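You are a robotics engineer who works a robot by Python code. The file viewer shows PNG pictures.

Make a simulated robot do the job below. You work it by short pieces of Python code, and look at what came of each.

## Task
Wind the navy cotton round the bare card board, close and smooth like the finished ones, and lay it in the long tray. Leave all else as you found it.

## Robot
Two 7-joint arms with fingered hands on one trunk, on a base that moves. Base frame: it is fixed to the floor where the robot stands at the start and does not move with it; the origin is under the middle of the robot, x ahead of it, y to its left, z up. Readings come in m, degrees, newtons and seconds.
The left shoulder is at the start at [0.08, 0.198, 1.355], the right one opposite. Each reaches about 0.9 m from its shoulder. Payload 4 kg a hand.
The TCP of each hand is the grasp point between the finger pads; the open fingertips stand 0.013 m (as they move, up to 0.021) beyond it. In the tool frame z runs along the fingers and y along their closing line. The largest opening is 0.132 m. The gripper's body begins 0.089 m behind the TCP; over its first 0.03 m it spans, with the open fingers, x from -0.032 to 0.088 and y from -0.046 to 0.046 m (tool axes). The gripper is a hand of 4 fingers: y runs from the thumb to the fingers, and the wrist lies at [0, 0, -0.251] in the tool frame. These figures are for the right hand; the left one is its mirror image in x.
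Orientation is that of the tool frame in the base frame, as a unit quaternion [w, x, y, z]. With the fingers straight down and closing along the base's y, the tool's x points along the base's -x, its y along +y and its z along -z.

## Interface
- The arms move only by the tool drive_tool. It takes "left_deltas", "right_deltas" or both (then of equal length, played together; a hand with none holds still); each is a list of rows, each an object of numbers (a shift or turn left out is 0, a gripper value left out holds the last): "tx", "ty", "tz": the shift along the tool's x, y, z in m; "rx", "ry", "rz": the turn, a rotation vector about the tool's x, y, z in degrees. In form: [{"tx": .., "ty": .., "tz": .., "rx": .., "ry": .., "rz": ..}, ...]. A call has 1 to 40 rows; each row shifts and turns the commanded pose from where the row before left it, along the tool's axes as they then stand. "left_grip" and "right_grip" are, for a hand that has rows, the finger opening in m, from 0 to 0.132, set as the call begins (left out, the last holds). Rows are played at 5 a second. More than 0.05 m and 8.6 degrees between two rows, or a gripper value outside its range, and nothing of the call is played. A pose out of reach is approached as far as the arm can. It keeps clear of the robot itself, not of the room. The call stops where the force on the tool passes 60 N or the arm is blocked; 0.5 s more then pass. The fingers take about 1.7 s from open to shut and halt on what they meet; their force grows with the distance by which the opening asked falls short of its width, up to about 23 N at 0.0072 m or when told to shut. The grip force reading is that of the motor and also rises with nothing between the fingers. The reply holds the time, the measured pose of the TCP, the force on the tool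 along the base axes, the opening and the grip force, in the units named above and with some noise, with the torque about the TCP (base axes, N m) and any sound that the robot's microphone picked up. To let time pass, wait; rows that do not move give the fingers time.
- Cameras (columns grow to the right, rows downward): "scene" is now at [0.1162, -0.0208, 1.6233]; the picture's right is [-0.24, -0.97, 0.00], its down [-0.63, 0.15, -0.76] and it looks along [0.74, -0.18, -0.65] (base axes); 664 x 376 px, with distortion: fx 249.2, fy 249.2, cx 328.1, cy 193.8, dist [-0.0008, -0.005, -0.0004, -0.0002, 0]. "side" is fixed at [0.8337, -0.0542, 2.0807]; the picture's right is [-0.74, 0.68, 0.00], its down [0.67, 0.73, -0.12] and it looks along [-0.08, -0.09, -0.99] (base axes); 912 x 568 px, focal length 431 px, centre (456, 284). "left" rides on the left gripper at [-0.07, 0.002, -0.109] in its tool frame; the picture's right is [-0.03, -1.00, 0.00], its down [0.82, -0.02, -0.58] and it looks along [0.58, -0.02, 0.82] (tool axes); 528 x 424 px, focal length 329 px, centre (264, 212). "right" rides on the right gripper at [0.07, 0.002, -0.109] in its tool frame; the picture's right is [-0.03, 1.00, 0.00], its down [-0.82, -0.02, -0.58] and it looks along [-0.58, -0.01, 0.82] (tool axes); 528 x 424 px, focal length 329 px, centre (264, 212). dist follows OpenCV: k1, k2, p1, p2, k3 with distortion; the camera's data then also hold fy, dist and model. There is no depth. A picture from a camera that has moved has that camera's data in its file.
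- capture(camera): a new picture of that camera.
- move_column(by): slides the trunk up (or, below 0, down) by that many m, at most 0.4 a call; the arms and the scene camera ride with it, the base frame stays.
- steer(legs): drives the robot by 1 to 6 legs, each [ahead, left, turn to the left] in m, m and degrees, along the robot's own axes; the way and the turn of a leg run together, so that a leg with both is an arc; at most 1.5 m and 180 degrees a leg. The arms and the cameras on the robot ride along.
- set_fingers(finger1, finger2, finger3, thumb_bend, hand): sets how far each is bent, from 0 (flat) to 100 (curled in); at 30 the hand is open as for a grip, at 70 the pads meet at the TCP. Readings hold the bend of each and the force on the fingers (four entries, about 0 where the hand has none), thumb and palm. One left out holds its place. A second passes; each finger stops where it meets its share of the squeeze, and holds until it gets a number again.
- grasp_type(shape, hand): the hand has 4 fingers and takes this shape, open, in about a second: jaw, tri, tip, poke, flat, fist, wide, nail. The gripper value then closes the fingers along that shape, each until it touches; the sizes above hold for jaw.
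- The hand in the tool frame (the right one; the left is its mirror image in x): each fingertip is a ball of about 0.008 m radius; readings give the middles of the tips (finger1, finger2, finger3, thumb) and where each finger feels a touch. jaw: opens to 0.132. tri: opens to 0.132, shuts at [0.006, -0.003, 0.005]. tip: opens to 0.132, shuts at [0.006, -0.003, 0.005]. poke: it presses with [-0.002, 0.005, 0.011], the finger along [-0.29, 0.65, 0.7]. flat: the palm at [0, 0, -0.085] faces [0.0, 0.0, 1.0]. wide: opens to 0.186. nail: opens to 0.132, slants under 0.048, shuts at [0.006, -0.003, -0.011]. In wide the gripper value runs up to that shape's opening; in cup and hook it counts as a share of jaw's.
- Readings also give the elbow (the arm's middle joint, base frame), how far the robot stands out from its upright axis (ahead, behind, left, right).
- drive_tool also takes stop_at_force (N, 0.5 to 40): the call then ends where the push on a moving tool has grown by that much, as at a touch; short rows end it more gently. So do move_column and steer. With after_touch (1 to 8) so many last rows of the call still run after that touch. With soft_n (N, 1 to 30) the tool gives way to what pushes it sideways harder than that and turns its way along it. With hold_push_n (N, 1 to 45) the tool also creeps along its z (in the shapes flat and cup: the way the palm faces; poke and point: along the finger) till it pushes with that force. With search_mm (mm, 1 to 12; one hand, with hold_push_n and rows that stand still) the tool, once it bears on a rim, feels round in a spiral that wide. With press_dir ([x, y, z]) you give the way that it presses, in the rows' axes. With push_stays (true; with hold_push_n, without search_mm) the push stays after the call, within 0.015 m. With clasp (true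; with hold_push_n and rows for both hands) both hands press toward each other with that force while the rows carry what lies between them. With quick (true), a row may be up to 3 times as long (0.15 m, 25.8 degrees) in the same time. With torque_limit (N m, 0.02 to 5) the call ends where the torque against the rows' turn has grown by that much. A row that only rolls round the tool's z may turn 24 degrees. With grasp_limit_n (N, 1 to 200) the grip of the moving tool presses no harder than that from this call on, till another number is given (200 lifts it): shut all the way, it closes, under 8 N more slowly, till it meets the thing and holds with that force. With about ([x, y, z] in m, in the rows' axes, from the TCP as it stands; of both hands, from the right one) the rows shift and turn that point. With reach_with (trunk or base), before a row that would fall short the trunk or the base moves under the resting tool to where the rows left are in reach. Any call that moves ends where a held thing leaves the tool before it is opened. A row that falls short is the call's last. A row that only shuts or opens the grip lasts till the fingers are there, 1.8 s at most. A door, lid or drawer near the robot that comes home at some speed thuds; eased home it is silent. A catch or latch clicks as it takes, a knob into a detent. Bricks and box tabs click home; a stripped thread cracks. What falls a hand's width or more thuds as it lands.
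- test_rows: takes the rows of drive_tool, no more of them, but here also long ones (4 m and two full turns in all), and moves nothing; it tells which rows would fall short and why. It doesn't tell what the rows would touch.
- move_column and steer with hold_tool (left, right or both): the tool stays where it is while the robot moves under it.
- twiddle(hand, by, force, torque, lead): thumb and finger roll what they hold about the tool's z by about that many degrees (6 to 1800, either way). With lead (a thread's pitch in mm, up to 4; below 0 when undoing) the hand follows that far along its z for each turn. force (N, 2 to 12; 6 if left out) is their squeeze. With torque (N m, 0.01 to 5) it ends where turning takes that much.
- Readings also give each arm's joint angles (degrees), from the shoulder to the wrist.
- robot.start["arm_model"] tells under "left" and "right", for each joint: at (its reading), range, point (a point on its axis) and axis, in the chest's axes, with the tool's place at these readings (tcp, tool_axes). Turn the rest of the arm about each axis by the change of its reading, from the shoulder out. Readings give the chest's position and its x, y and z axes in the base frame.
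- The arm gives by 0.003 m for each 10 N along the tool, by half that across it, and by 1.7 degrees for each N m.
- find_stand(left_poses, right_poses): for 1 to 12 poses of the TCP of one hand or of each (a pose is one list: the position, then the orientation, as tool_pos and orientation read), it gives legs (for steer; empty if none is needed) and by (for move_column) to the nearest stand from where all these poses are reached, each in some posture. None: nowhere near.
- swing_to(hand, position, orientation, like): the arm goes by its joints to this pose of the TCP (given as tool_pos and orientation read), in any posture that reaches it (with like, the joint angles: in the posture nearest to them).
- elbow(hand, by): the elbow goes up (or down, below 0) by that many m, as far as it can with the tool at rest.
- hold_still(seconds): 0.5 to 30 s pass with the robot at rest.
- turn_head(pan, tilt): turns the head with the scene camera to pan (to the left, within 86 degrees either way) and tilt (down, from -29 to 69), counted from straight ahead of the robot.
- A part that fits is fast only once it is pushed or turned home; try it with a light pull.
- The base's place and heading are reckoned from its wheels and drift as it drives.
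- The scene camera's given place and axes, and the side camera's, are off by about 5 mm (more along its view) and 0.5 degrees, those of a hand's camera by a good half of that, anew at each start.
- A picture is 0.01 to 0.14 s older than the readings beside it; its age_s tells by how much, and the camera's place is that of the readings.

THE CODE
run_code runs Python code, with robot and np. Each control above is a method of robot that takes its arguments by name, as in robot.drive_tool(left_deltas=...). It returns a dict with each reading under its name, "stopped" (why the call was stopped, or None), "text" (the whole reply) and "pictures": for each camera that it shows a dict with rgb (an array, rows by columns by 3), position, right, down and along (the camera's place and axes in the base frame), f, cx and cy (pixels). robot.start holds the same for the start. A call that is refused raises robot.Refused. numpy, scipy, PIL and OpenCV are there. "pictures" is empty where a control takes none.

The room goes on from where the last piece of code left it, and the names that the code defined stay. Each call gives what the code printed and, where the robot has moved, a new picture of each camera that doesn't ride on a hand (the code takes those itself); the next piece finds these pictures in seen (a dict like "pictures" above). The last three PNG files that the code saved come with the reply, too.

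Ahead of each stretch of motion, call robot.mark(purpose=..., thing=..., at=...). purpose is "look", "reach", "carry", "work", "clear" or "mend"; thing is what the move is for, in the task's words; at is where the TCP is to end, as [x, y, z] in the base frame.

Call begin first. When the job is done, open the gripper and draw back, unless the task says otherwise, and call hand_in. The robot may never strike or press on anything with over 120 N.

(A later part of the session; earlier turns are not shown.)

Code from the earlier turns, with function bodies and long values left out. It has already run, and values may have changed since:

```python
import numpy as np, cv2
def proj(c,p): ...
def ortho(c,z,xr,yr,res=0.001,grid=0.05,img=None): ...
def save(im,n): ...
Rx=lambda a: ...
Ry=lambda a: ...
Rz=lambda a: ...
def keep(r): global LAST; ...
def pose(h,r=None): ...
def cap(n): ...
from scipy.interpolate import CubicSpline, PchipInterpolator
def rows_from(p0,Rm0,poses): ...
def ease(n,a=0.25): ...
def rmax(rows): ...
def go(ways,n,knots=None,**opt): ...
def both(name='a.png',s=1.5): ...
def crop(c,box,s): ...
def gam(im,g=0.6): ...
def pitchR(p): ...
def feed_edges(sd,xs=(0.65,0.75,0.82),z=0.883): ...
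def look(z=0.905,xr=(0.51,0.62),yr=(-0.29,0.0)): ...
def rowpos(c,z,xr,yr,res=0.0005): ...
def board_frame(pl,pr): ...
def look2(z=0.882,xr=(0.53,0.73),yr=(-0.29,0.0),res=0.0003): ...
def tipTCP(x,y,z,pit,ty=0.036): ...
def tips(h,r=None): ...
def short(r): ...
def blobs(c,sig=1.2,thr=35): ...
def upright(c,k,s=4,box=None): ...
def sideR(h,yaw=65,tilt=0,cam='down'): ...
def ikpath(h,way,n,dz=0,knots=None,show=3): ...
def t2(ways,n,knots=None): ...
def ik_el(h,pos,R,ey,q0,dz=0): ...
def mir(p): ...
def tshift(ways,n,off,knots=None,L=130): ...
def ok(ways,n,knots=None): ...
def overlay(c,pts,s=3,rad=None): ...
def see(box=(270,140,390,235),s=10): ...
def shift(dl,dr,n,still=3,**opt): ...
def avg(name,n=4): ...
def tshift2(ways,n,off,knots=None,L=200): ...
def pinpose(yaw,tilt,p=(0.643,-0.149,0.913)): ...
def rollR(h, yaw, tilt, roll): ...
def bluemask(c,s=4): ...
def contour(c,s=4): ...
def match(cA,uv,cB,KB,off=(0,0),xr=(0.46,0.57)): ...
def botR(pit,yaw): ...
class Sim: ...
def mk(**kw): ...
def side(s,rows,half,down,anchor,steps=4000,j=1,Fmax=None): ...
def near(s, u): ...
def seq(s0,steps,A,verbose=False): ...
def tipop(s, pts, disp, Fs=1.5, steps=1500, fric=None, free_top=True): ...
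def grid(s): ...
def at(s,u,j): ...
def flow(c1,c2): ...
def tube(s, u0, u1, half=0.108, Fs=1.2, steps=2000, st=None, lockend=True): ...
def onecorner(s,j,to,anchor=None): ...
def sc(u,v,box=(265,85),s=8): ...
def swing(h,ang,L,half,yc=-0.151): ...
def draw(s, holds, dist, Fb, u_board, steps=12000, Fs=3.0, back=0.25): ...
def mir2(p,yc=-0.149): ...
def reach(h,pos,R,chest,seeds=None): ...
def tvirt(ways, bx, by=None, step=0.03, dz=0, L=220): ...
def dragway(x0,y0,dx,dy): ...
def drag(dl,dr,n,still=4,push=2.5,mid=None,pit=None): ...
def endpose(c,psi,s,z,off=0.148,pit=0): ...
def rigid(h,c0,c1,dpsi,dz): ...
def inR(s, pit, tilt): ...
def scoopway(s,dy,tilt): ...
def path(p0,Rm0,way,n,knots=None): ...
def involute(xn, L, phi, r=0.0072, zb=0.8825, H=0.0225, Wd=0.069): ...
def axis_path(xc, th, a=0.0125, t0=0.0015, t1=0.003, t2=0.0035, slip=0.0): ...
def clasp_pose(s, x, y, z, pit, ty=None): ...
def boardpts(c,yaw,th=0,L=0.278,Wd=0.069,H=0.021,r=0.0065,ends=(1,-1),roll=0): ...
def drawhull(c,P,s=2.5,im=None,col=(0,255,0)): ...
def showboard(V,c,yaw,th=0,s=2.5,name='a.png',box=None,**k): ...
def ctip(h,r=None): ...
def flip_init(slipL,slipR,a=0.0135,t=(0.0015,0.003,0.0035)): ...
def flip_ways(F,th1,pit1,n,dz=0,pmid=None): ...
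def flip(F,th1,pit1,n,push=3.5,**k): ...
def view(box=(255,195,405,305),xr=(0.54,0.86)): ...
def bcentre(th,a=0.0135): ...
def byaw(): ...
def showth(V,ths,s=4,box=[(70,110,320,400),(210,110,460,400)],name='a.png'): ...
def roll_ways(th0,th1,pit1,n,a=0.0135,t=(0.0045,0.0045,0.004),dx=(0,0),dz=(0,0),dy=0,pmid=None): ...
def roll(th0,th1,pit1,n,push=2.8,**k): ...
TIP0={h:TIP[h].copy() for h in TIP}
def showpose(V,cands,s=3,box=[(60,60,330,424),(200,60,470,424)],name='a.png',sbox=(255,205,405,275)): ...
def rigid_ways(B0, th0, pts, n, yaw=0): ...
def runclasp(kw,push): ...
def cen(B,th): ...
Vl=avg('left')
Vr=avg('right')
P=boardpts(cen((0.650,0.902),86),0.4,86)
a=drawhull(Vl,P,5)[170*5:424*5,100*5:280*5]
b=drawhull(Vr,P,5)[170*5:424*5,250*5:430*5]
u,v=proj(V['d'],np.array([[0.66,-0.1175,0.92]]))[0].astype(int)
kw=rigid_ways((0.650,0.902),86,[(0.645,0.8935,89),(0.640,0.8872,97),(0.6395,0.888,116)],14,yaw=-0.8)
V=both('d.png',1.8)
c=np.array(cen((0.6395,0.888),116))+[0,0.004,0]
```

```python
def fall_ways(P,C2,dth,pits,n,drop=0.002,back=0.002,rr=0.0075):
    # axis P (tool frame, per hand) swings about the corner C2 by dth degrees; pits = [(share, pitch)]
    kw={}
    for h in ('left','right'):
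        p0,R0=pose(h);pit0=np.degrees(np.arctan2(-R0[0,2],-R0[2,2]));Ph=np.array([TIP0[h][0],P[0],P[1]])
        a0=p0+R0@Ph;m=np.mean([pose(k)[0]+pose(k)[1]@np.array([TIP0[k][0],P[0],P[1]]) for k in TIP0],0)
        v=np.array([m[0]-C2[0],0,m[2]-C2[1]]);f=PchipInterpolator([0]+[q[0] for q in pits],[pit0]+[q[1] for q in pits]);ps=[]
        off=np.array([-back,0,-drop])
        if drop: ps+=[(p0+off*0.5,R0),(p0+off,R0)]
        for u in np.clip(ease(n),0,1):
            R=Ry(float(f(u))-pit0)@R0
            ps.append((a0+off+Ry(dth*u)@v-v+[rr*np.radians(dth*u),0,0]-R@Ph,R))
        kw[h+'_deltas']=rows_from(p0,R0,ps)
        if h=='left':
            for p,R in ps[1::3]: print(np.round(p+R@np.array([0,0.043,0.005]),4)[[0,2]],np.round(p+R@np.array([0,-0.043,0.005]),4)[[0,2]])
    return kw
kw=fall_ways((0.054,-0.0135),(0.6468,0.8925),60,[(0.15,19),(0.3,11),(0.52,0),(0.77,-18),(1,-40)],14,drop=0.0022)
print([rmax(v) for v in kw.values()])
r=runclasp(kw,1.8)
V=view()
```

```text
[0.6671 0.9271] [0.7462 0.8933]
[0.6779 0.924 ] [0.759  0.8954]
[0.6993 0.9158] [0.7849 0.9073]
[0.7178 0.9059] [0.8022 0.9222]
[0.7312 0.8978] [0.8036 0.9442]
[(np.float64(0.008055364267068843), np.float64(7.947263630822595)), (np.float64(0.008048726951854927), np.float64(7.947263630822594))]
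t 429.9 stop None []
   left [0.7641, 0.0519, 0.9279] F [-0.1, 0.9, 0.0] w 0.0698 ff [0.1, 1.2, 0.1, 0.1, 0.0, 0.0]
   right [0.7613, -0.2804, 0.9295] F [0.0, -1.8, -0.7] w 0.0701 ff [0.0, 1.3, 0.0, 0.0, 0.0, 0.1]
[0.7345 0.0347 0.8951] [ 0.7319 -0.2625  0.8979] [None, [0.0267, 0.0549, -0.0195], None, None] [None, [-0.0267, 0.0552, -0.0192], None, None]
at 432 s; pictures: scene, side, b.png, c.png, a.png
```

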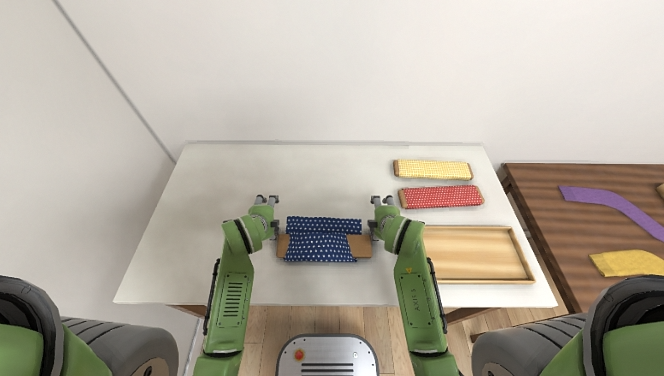

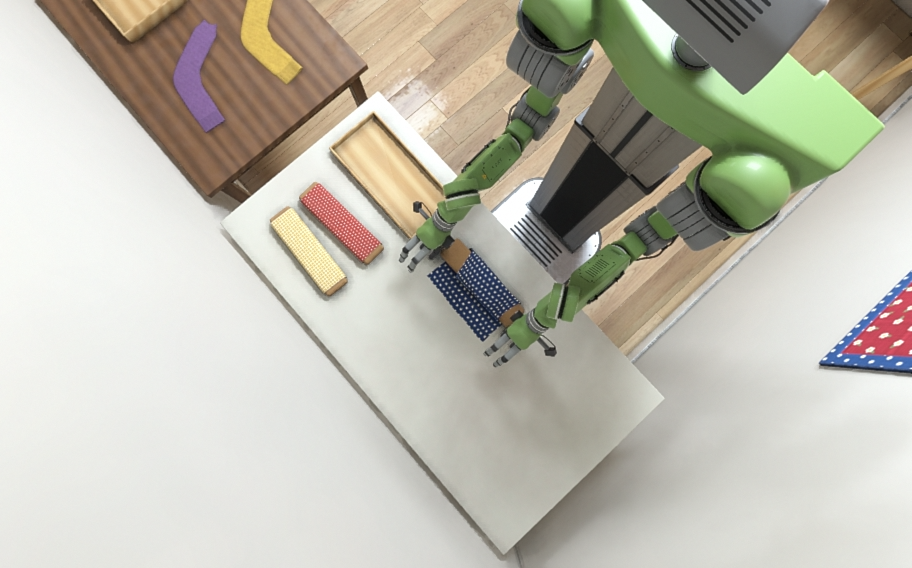

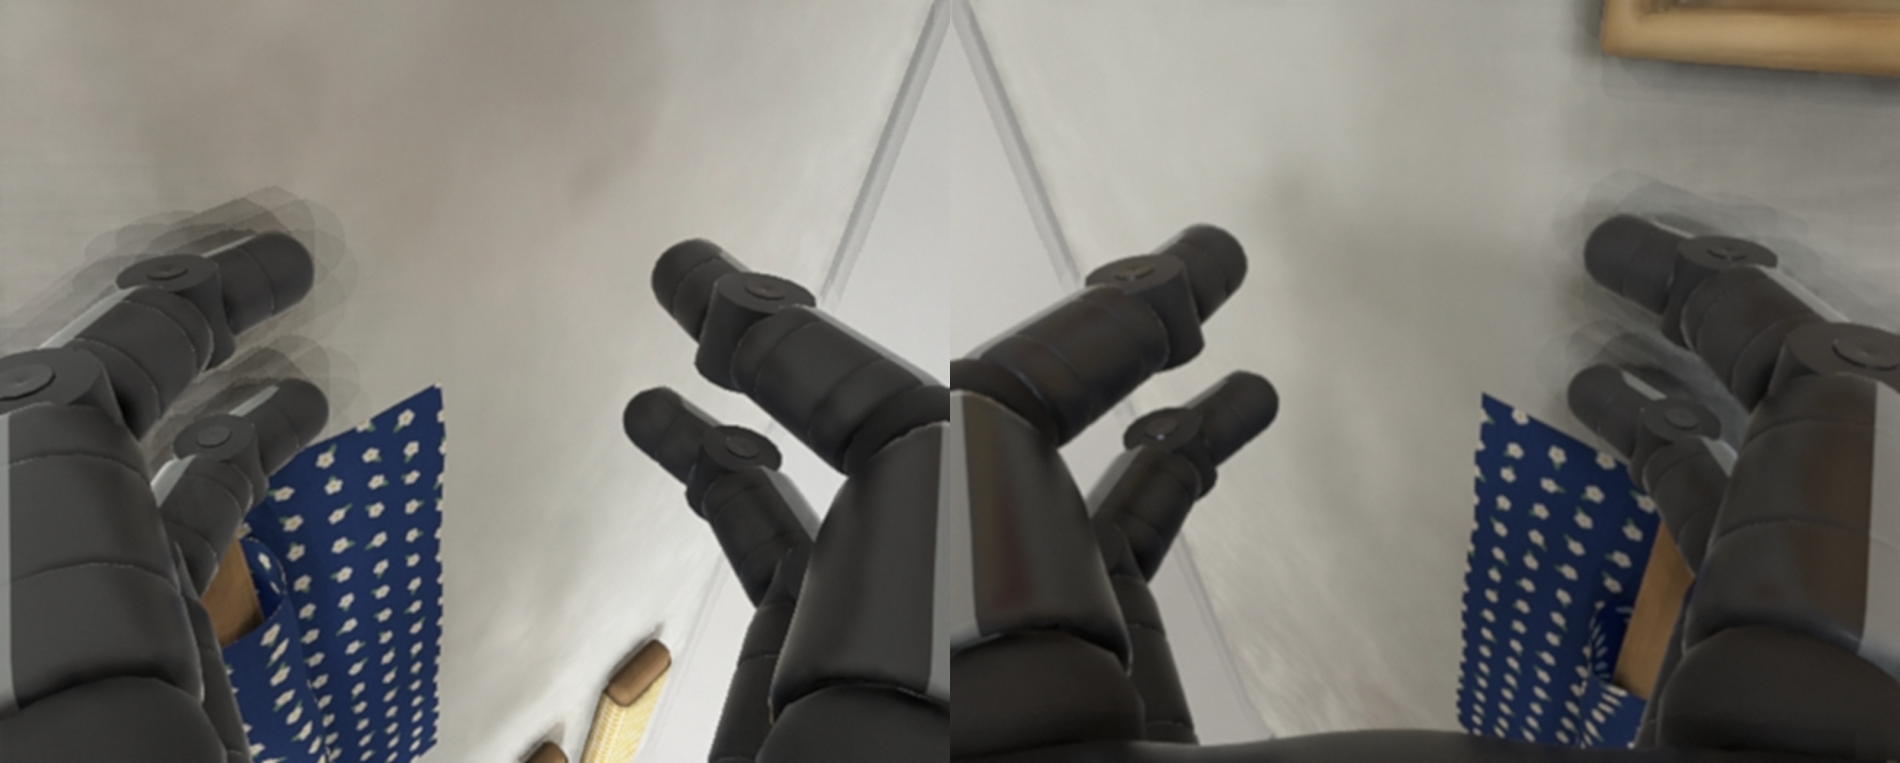

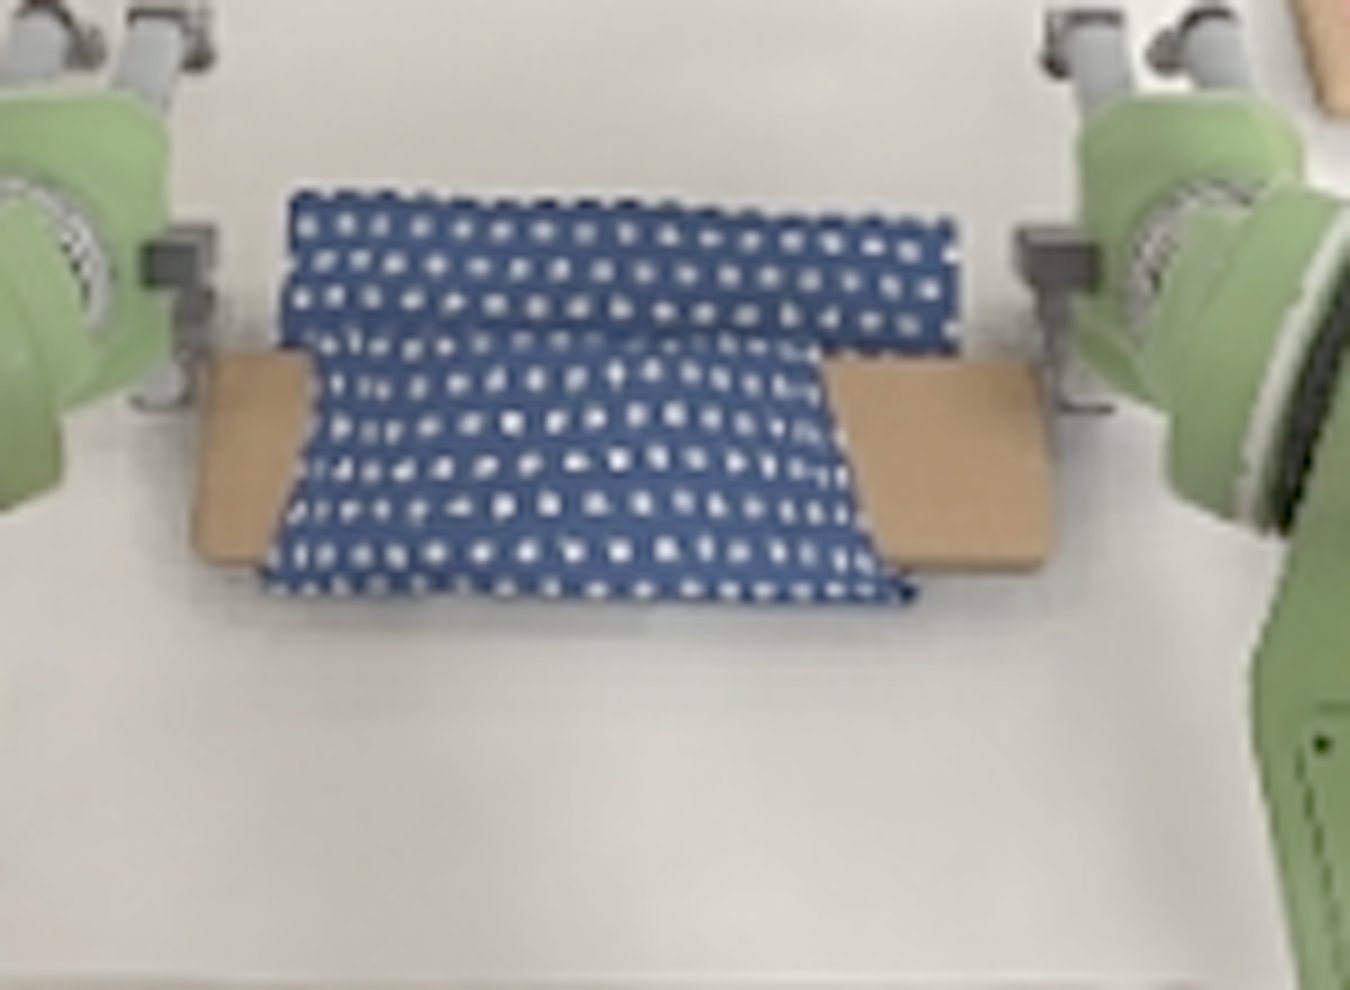

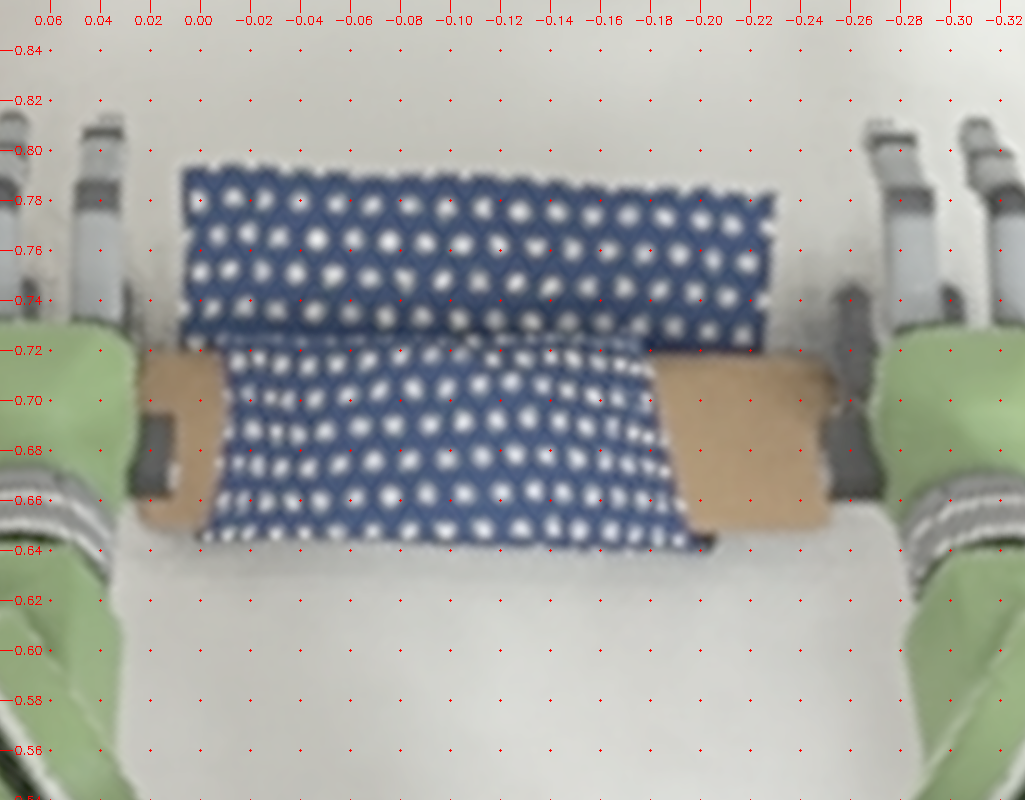

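```python
def leanR(s,pit,tilt):  # wrist leaning inward (tilt>0): the outer fingertips rise
    return Rx(s*tilt)@pitchR(pit)
print(np.round(leanR(1,0,6),2))
def innerpair(s,x,y,z,tilt=6,pit=0):  # pose with the middle of the two inner tips at x,y,z
    R=leanR(s,pit,tilt);return (np.array([x,y,z])-R@np.array([s*0.018,0,0.0055]),R)
W={}
for h,s,y in (('left',1,-0.016),('right',-1,-0.179)):
    p,R=pose(h)
    W[h]=[(p+[0,s*0.007,0.002],R),(p+[-0.015,s*0.004,0.03],pitchR(-30)),((0.70,y+s*0.04,0.955),leanR(s,-10,3)),innerpair(s,0.6755,y,0.932)]
    print(np.round(W[h][-1][0],4),np.round(W[h][-1][0]+W[h][-1][1]@np.array([-s*0.018,0,0.0055]),4))
print(ok(W,16))
```

```text
[[-0.01 -1.    0.  ]
 [-0.99  0.01  0.1 ]
 [-0.1   0.   -0.99]]
[0.6757 0.0013 0.9394] [0.6759 0.0198 0.9358]
[ 0.6753 -0.1963  0.9394] [ 0.6751 -0.2148  0.9358]
True
at 436 s; pictures: scene, side
```

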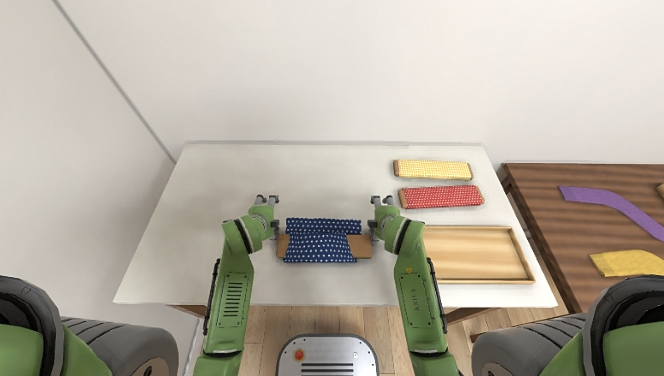

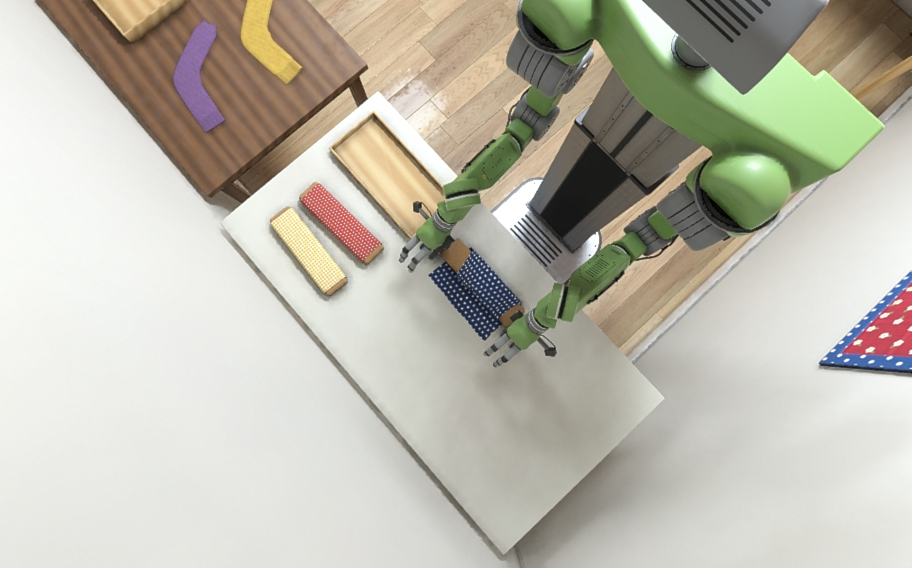

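```python
robot.mark(purpose='reach',thing='navy cotton',at=[0.676,0.001,0.924])
r=go(W,16,left_grip=0.02,right_grip=0.02);short(r)
print(np.round(tips('left'),4),np.round(tips('right'),4))
V=both('b.png',1.8);V['s']=avg('scene');V['d']=avg('side')
save(np.vstack([gam(ortho(V[k],0.907,(0.62,0.76),(-0.28,0.05),res=0.00025,grid=0.01)) for k in 'lr']),'a.png')
save(gam(crop(V['s'],(255,195,405,285),9)),'c.png')
```

```text
t 440.3 stop None []
   left [0.675, 0.001, 0.9405] F [-0.2, -0.7, -0.3] w 0.0196 ff [0.0, 0.1, 0.1, 0.1, 0.1, 0.1]
   right [0.6759, -0.1947, 0.9399] F [0.5, -0.7, -0.2] w 0.0203 ff [0.0, 0.0, 0.0, 0.0, 0.0, 0.0]
[[ 0.6574  0.019   0.9378]
 [ 0.6569 -0.0169  0.9341]
 [ 0.6926 -0.0171  0.9338]
 [ 0.6929  0.0201  0.9376]] [[ 0.6579 -0.2133  0.9373]
 [ 0.6591 -0.1769  0.9329]
 [ 0.6946 -0.1772  0.933 ]
 [ 0.6937 -0.2136  0.9368]]
at 440 s; pictures: scene, side, b.png, a.png, c.png
```

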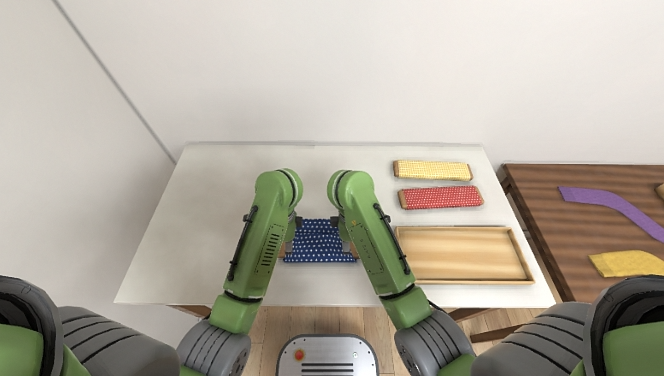

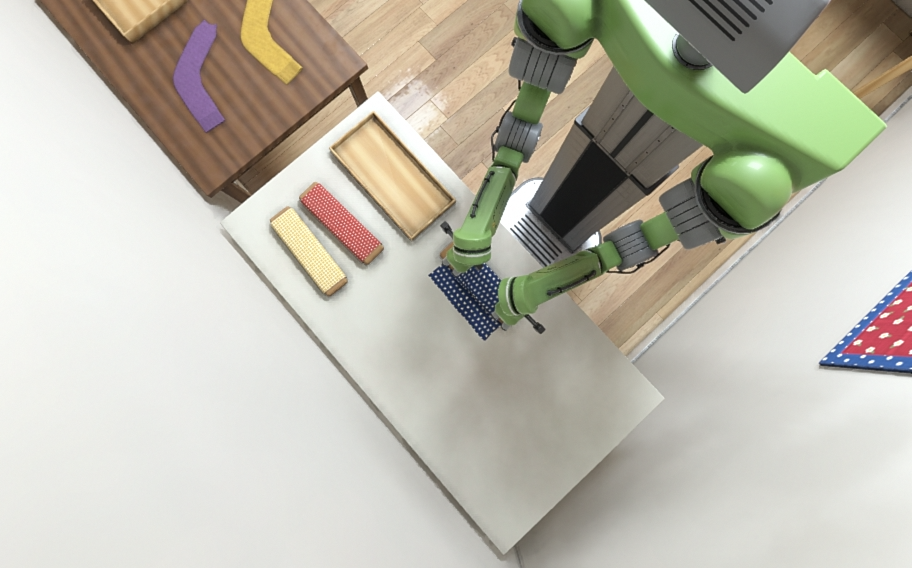

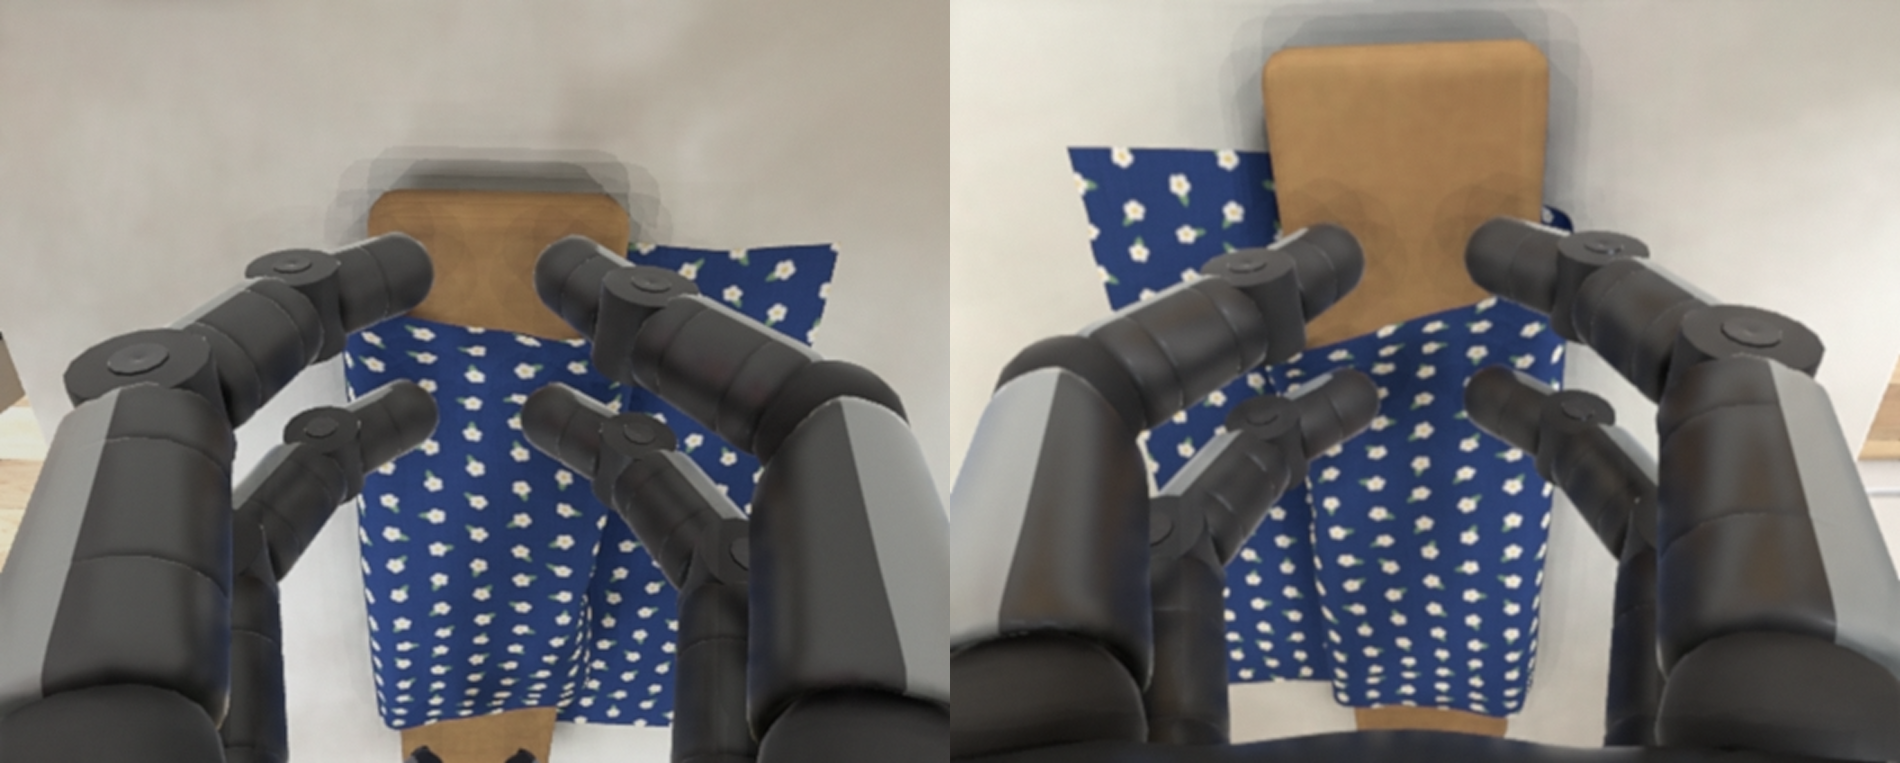

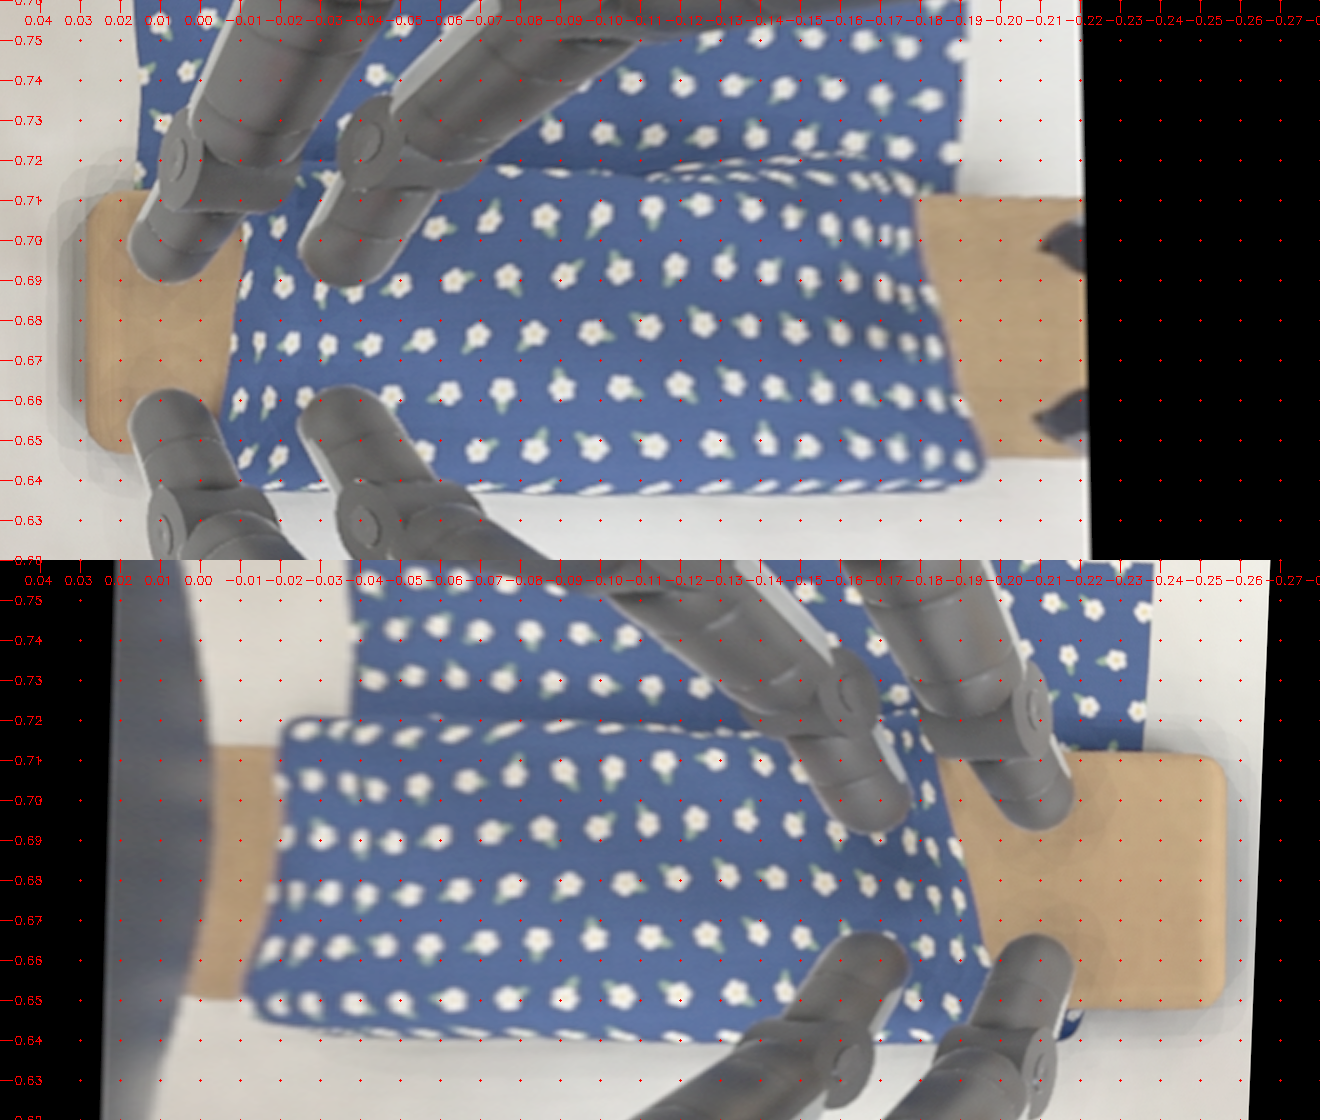

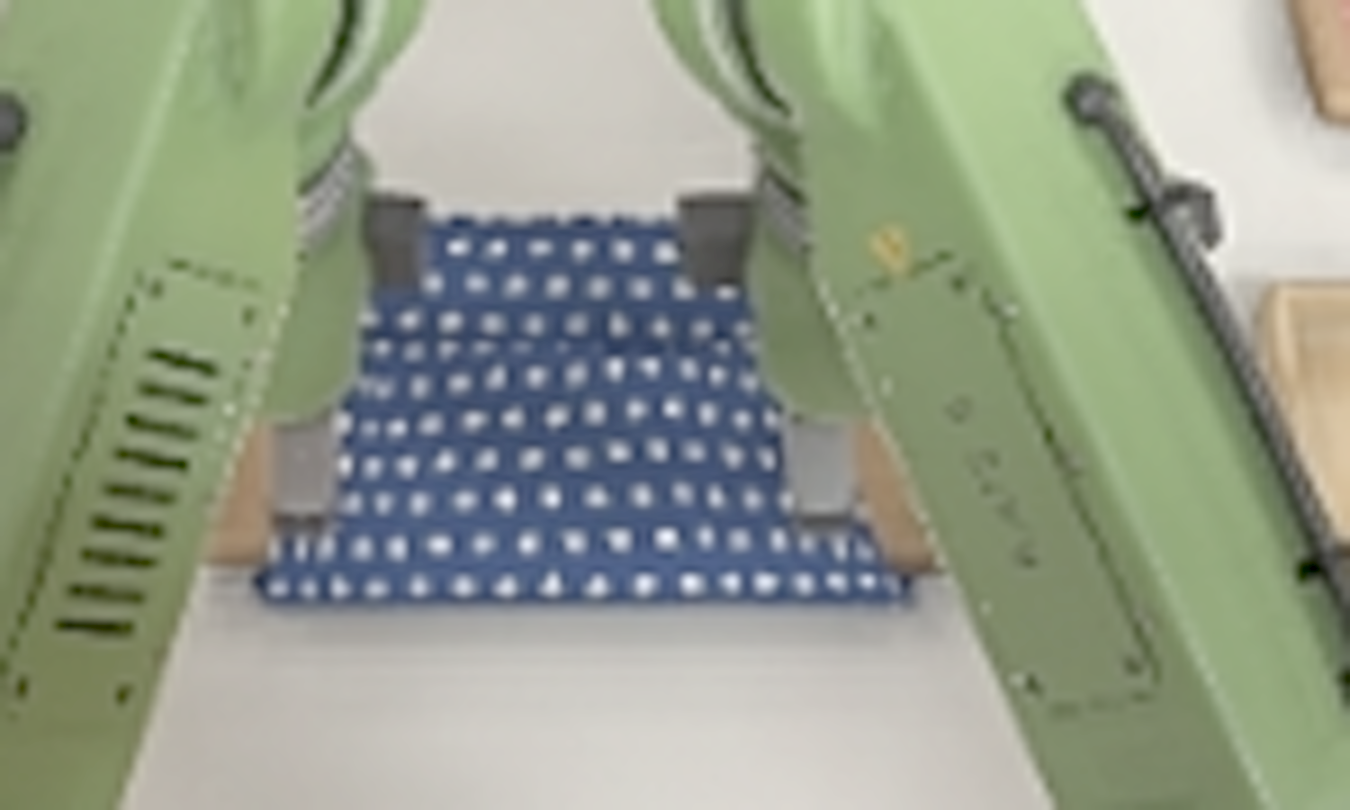

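```python
def pairpose(s,x,y,z,yaw,tilt=6):
    R=Rz(yaw)@leanR(s,0,tilt);return (np.array([x,y,z])-R@np.array([s*0.018,0,0.0055]),R)
W={'left':[pairpose(1,0.677,-0.0145,0.919,-8)],'right':[pairpose(-1,0.679,-0.1855,0.919,14)]}
E={'left':[pairpose(1,0.677,-0.004,0.919,0)],'right':[pairpose(-1,0.679,-0.215,0.919,0)]}
print(feed_edges(V['d'],xs=(0.76,)))
if ok({h:W[h]+E[h] for h in W},12):
    r=go(W,6);short(r)
    robot.mark(purpose='work',thing='navy cotton',at=[0.679,-0.232,0.922])
    kw={}
    for h in W:
        p0,R0=W[h][0];kw[h+'_deltas']=[{}]*4+rows_from(p0,R0,path(p0,R0,E[h],9))
    r=keep(robot.drive_tool(**kw,hold_push_n=2.0,press_dir=[0,0,1]));short(r)
    print(np.round(tips('left')[1:3],4),np.round(tips('right')[1:3],4),r['left_touch'],r['right_touch'])
    r=shift((0,0.002,0.018),(0,-0.002,0.018),4,still=0);short(r)
    V=both('b.png',1.8);V['s']=avg('scene');V['d']=avg('side')
    save(np.vstack([gam(ortho(V[k],0.907,(0.62,0.76),(-0.28,0.05),res=0.00025,grid=0.01)) for k in 'lr']),'a.png')
    save(gam(crop(V['s'],(255,195,405,285),9)),'c.png')
    print(feed_edges(V['d'],xs=(0.76,)))
```

```text
[('far', -0.05, 0.785), ('far', -0.145, 0.782), ('sides', 0.76, 0.006, -0.2285)]
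t 441.8 stop None []
   left [0.6794, 0.0019, 0.9262] F [0.2, 0.1, 0.2] w 0.0196 ff [0.0, 0.1, 0.0, 0.0, 0.0, 0.0]
   right [0.6826, -0.2033, 0.9259] F [-1.0, -0.6, -0.7] w 0.0203 ff [0.0, 0.1, 0.0, 0.0, 0.1, 0.0]
t 444.9 stop None []
   left [0.6783, 0.0132, 0.9212] F [0.0, -0.7, 2.3] w 0.0196 ff [0.0, 1.4, 0.1, 0.1, 0.0, 0.0]
   right [0.6777, -0.2338, 0.9193] F [-1.5, 0.1, 2.2] w 0.0206 ff [0.1, 1.1, 0.7, 0.1, 0.0, 0.1]
[[ 0.6601 -0.0046  0.9147]
 [ 0.6958 -0.005   0.9145]] [[ 0.6603 -0.2164  0.9121]
 [ 0.6963 -0.2162  0.9123]] [None, [0.0232, 0.0169, 0.013], None, None] [None, [-0.0226, 0.0172, 0.0139], [-0.0225, -0.0164, 0.0148], None]
t 446.1 stop None []
   left [0.6775, 0.0147, 0.9384] F [1.3, -0.5, 0.7] w 0.0194 ff [0.0, 0.0, 0.1, 0.1, 0.1, 0.0]
   right [0.6791, -0.2361, 0.9367] F [0.4, -0.2, 0.3] w 0.0206 ff [0.0, 0.0, 0.0, 0.1, 0.0, 0.0]
[('far', -0.05, 0.7845), ('far', -0.145, 0.7815), ('sides', 0.76, 0.0065, -0.2285)]
at 446 s; pictures: scene, side, b.png, a.png, c.png
```

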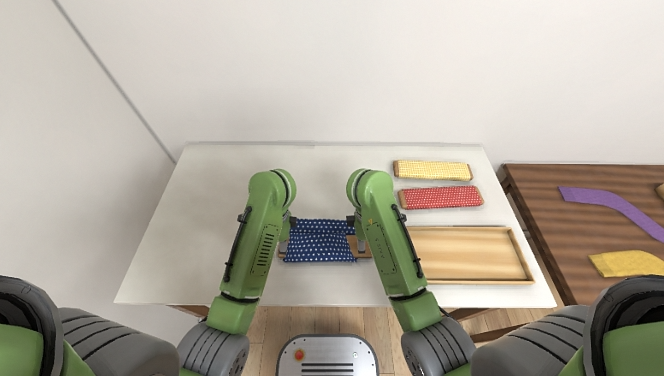

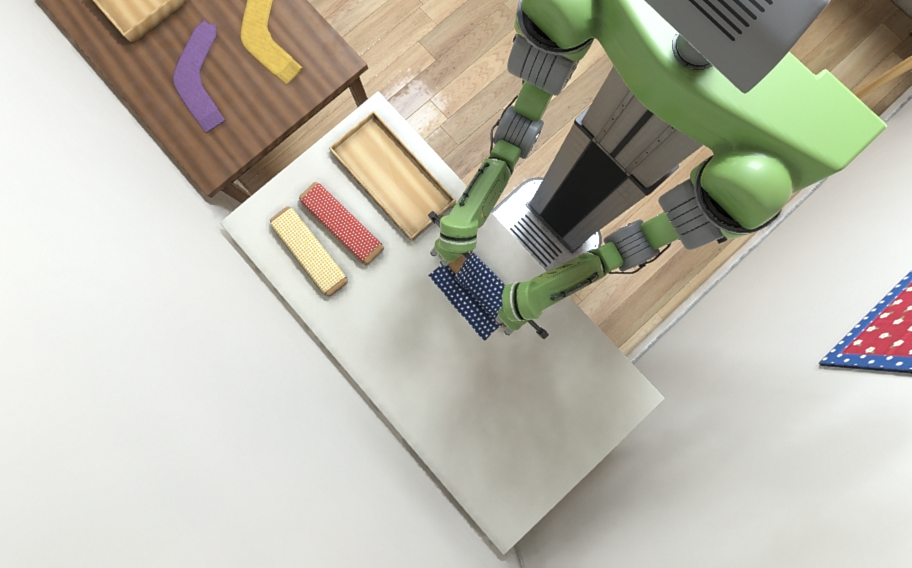

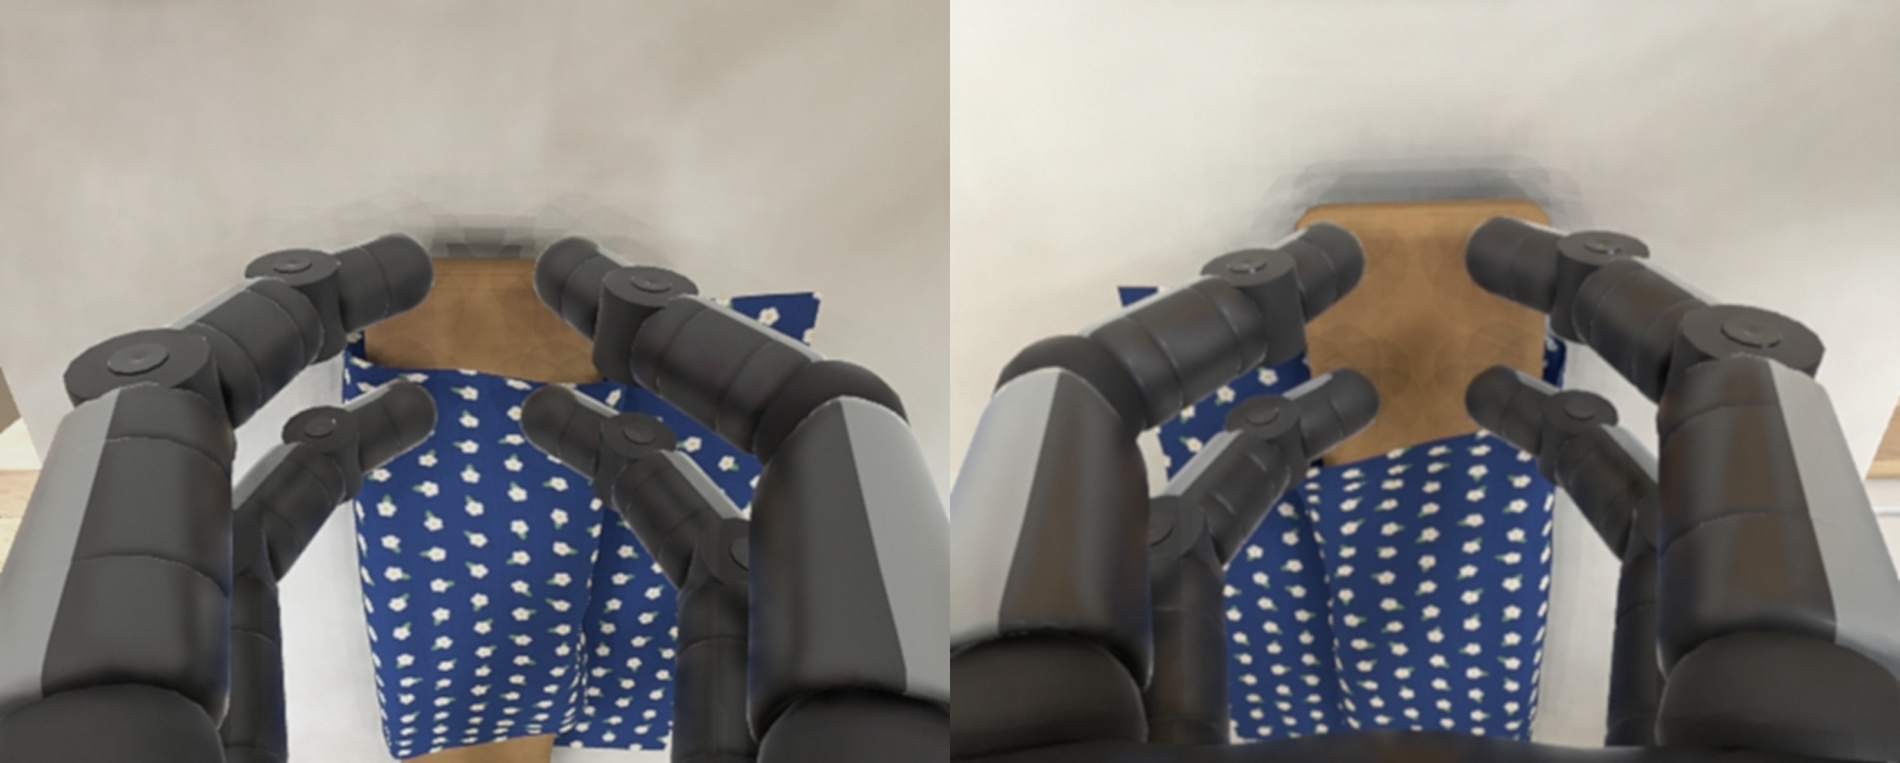

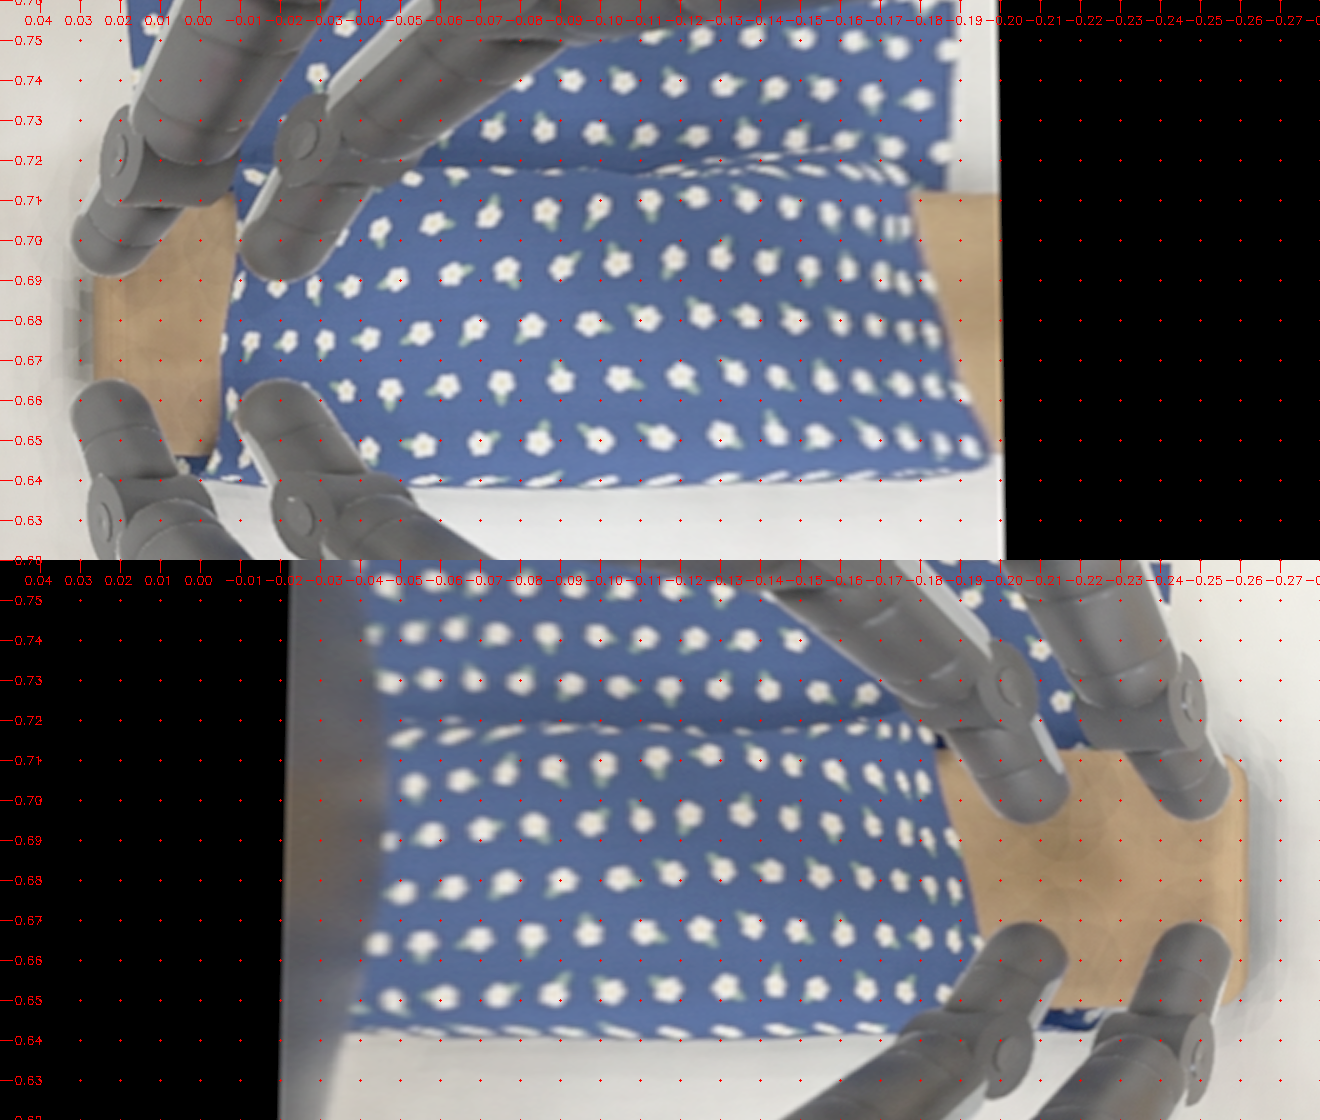

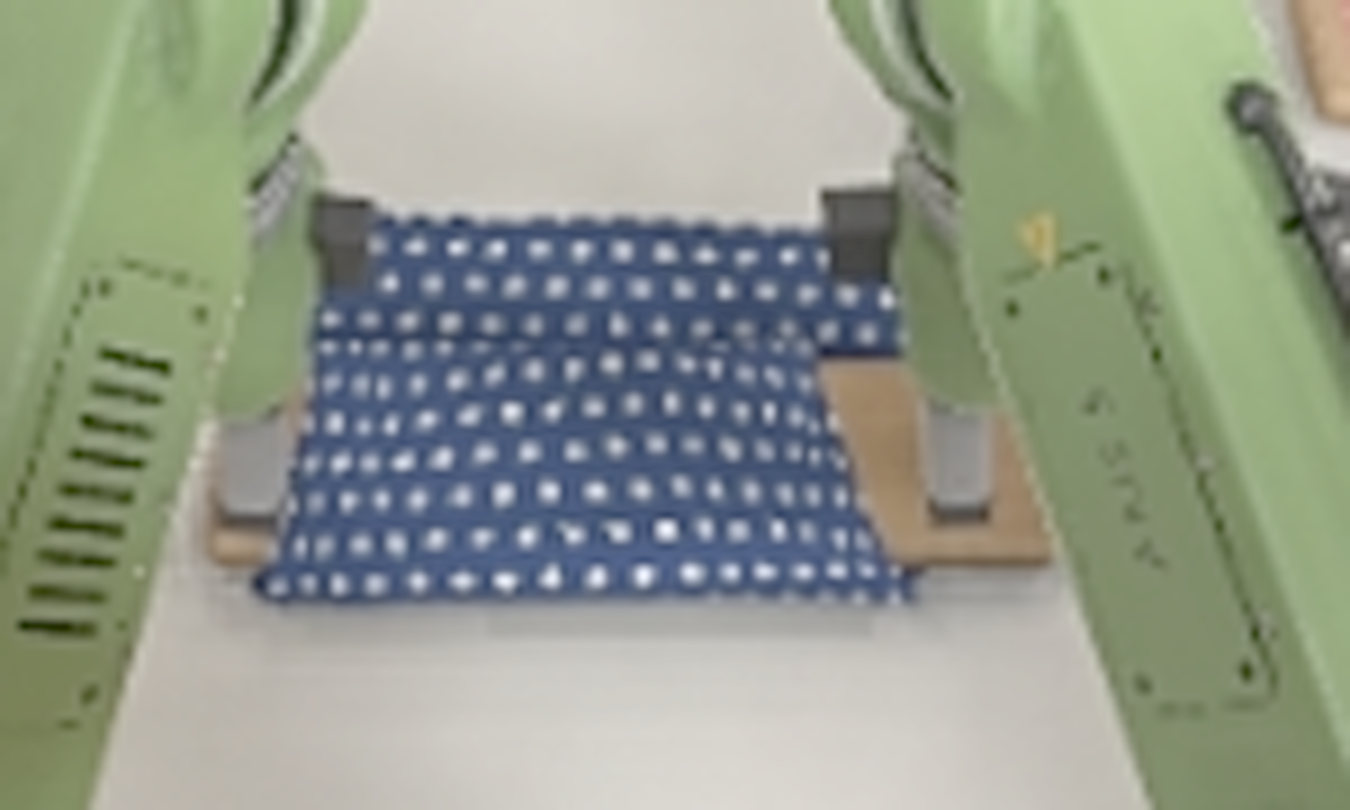

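```python
xa=0.678-0.0345+0.0135
W={}
for h,s,y in (('left',1,0.0395),('right',-1,-0.2715)):
    p,R=pose(h)
    W[h]=[((0.672,y+s*0.012,0.952),pitchR(-22)),clasp_pose(s,xa-0.001,y+s*0.005,0.912,-54),clasp_pose(s,xa,y,0.8937,-59)]
robot.mark(purpose='reach',thing='card board',at=[0.674,0.056,0.933])
if ok(W,15):
    r=go(W,15,left_grip=0.07,right_grip=0.07);short(r);print(np.round(ctip('left'),4),np.round(ctip('right'),4))
    V=both('d.png',1.8);V['s']=avg('scene');V['d']=avg('side')
    showpose(V,[((0.678,-0.119,0.8935),0,0)],sbox=(255,205,405,285))
    save(gam(ortho(V['d'],0.897,(0.60,0.82),(-0.33,0.08),res=0.0004,grid=0.02)),'b.png')
```

```text
t 450.3 stop None []
   left [0.6733, 0.057, 0.9308] F [-0.3, 0.2, -0.2] w 0.07 ff [0.0, 0.0, 0.0, 0.0, 0.1, 0.0]
   right [0.6738, -0.2879, 0.934] F [0.7, -1.1, 0.8] w 0.0703 ff [0.0, 0.0, 0.0, 0.0, 0.1, 0.0]
[0.6568 0.04   0.8901] [ 0.6558 -0.2691  0.8943]
at 450 s; pictures: scene, side, a.png, c.png, b.png
```

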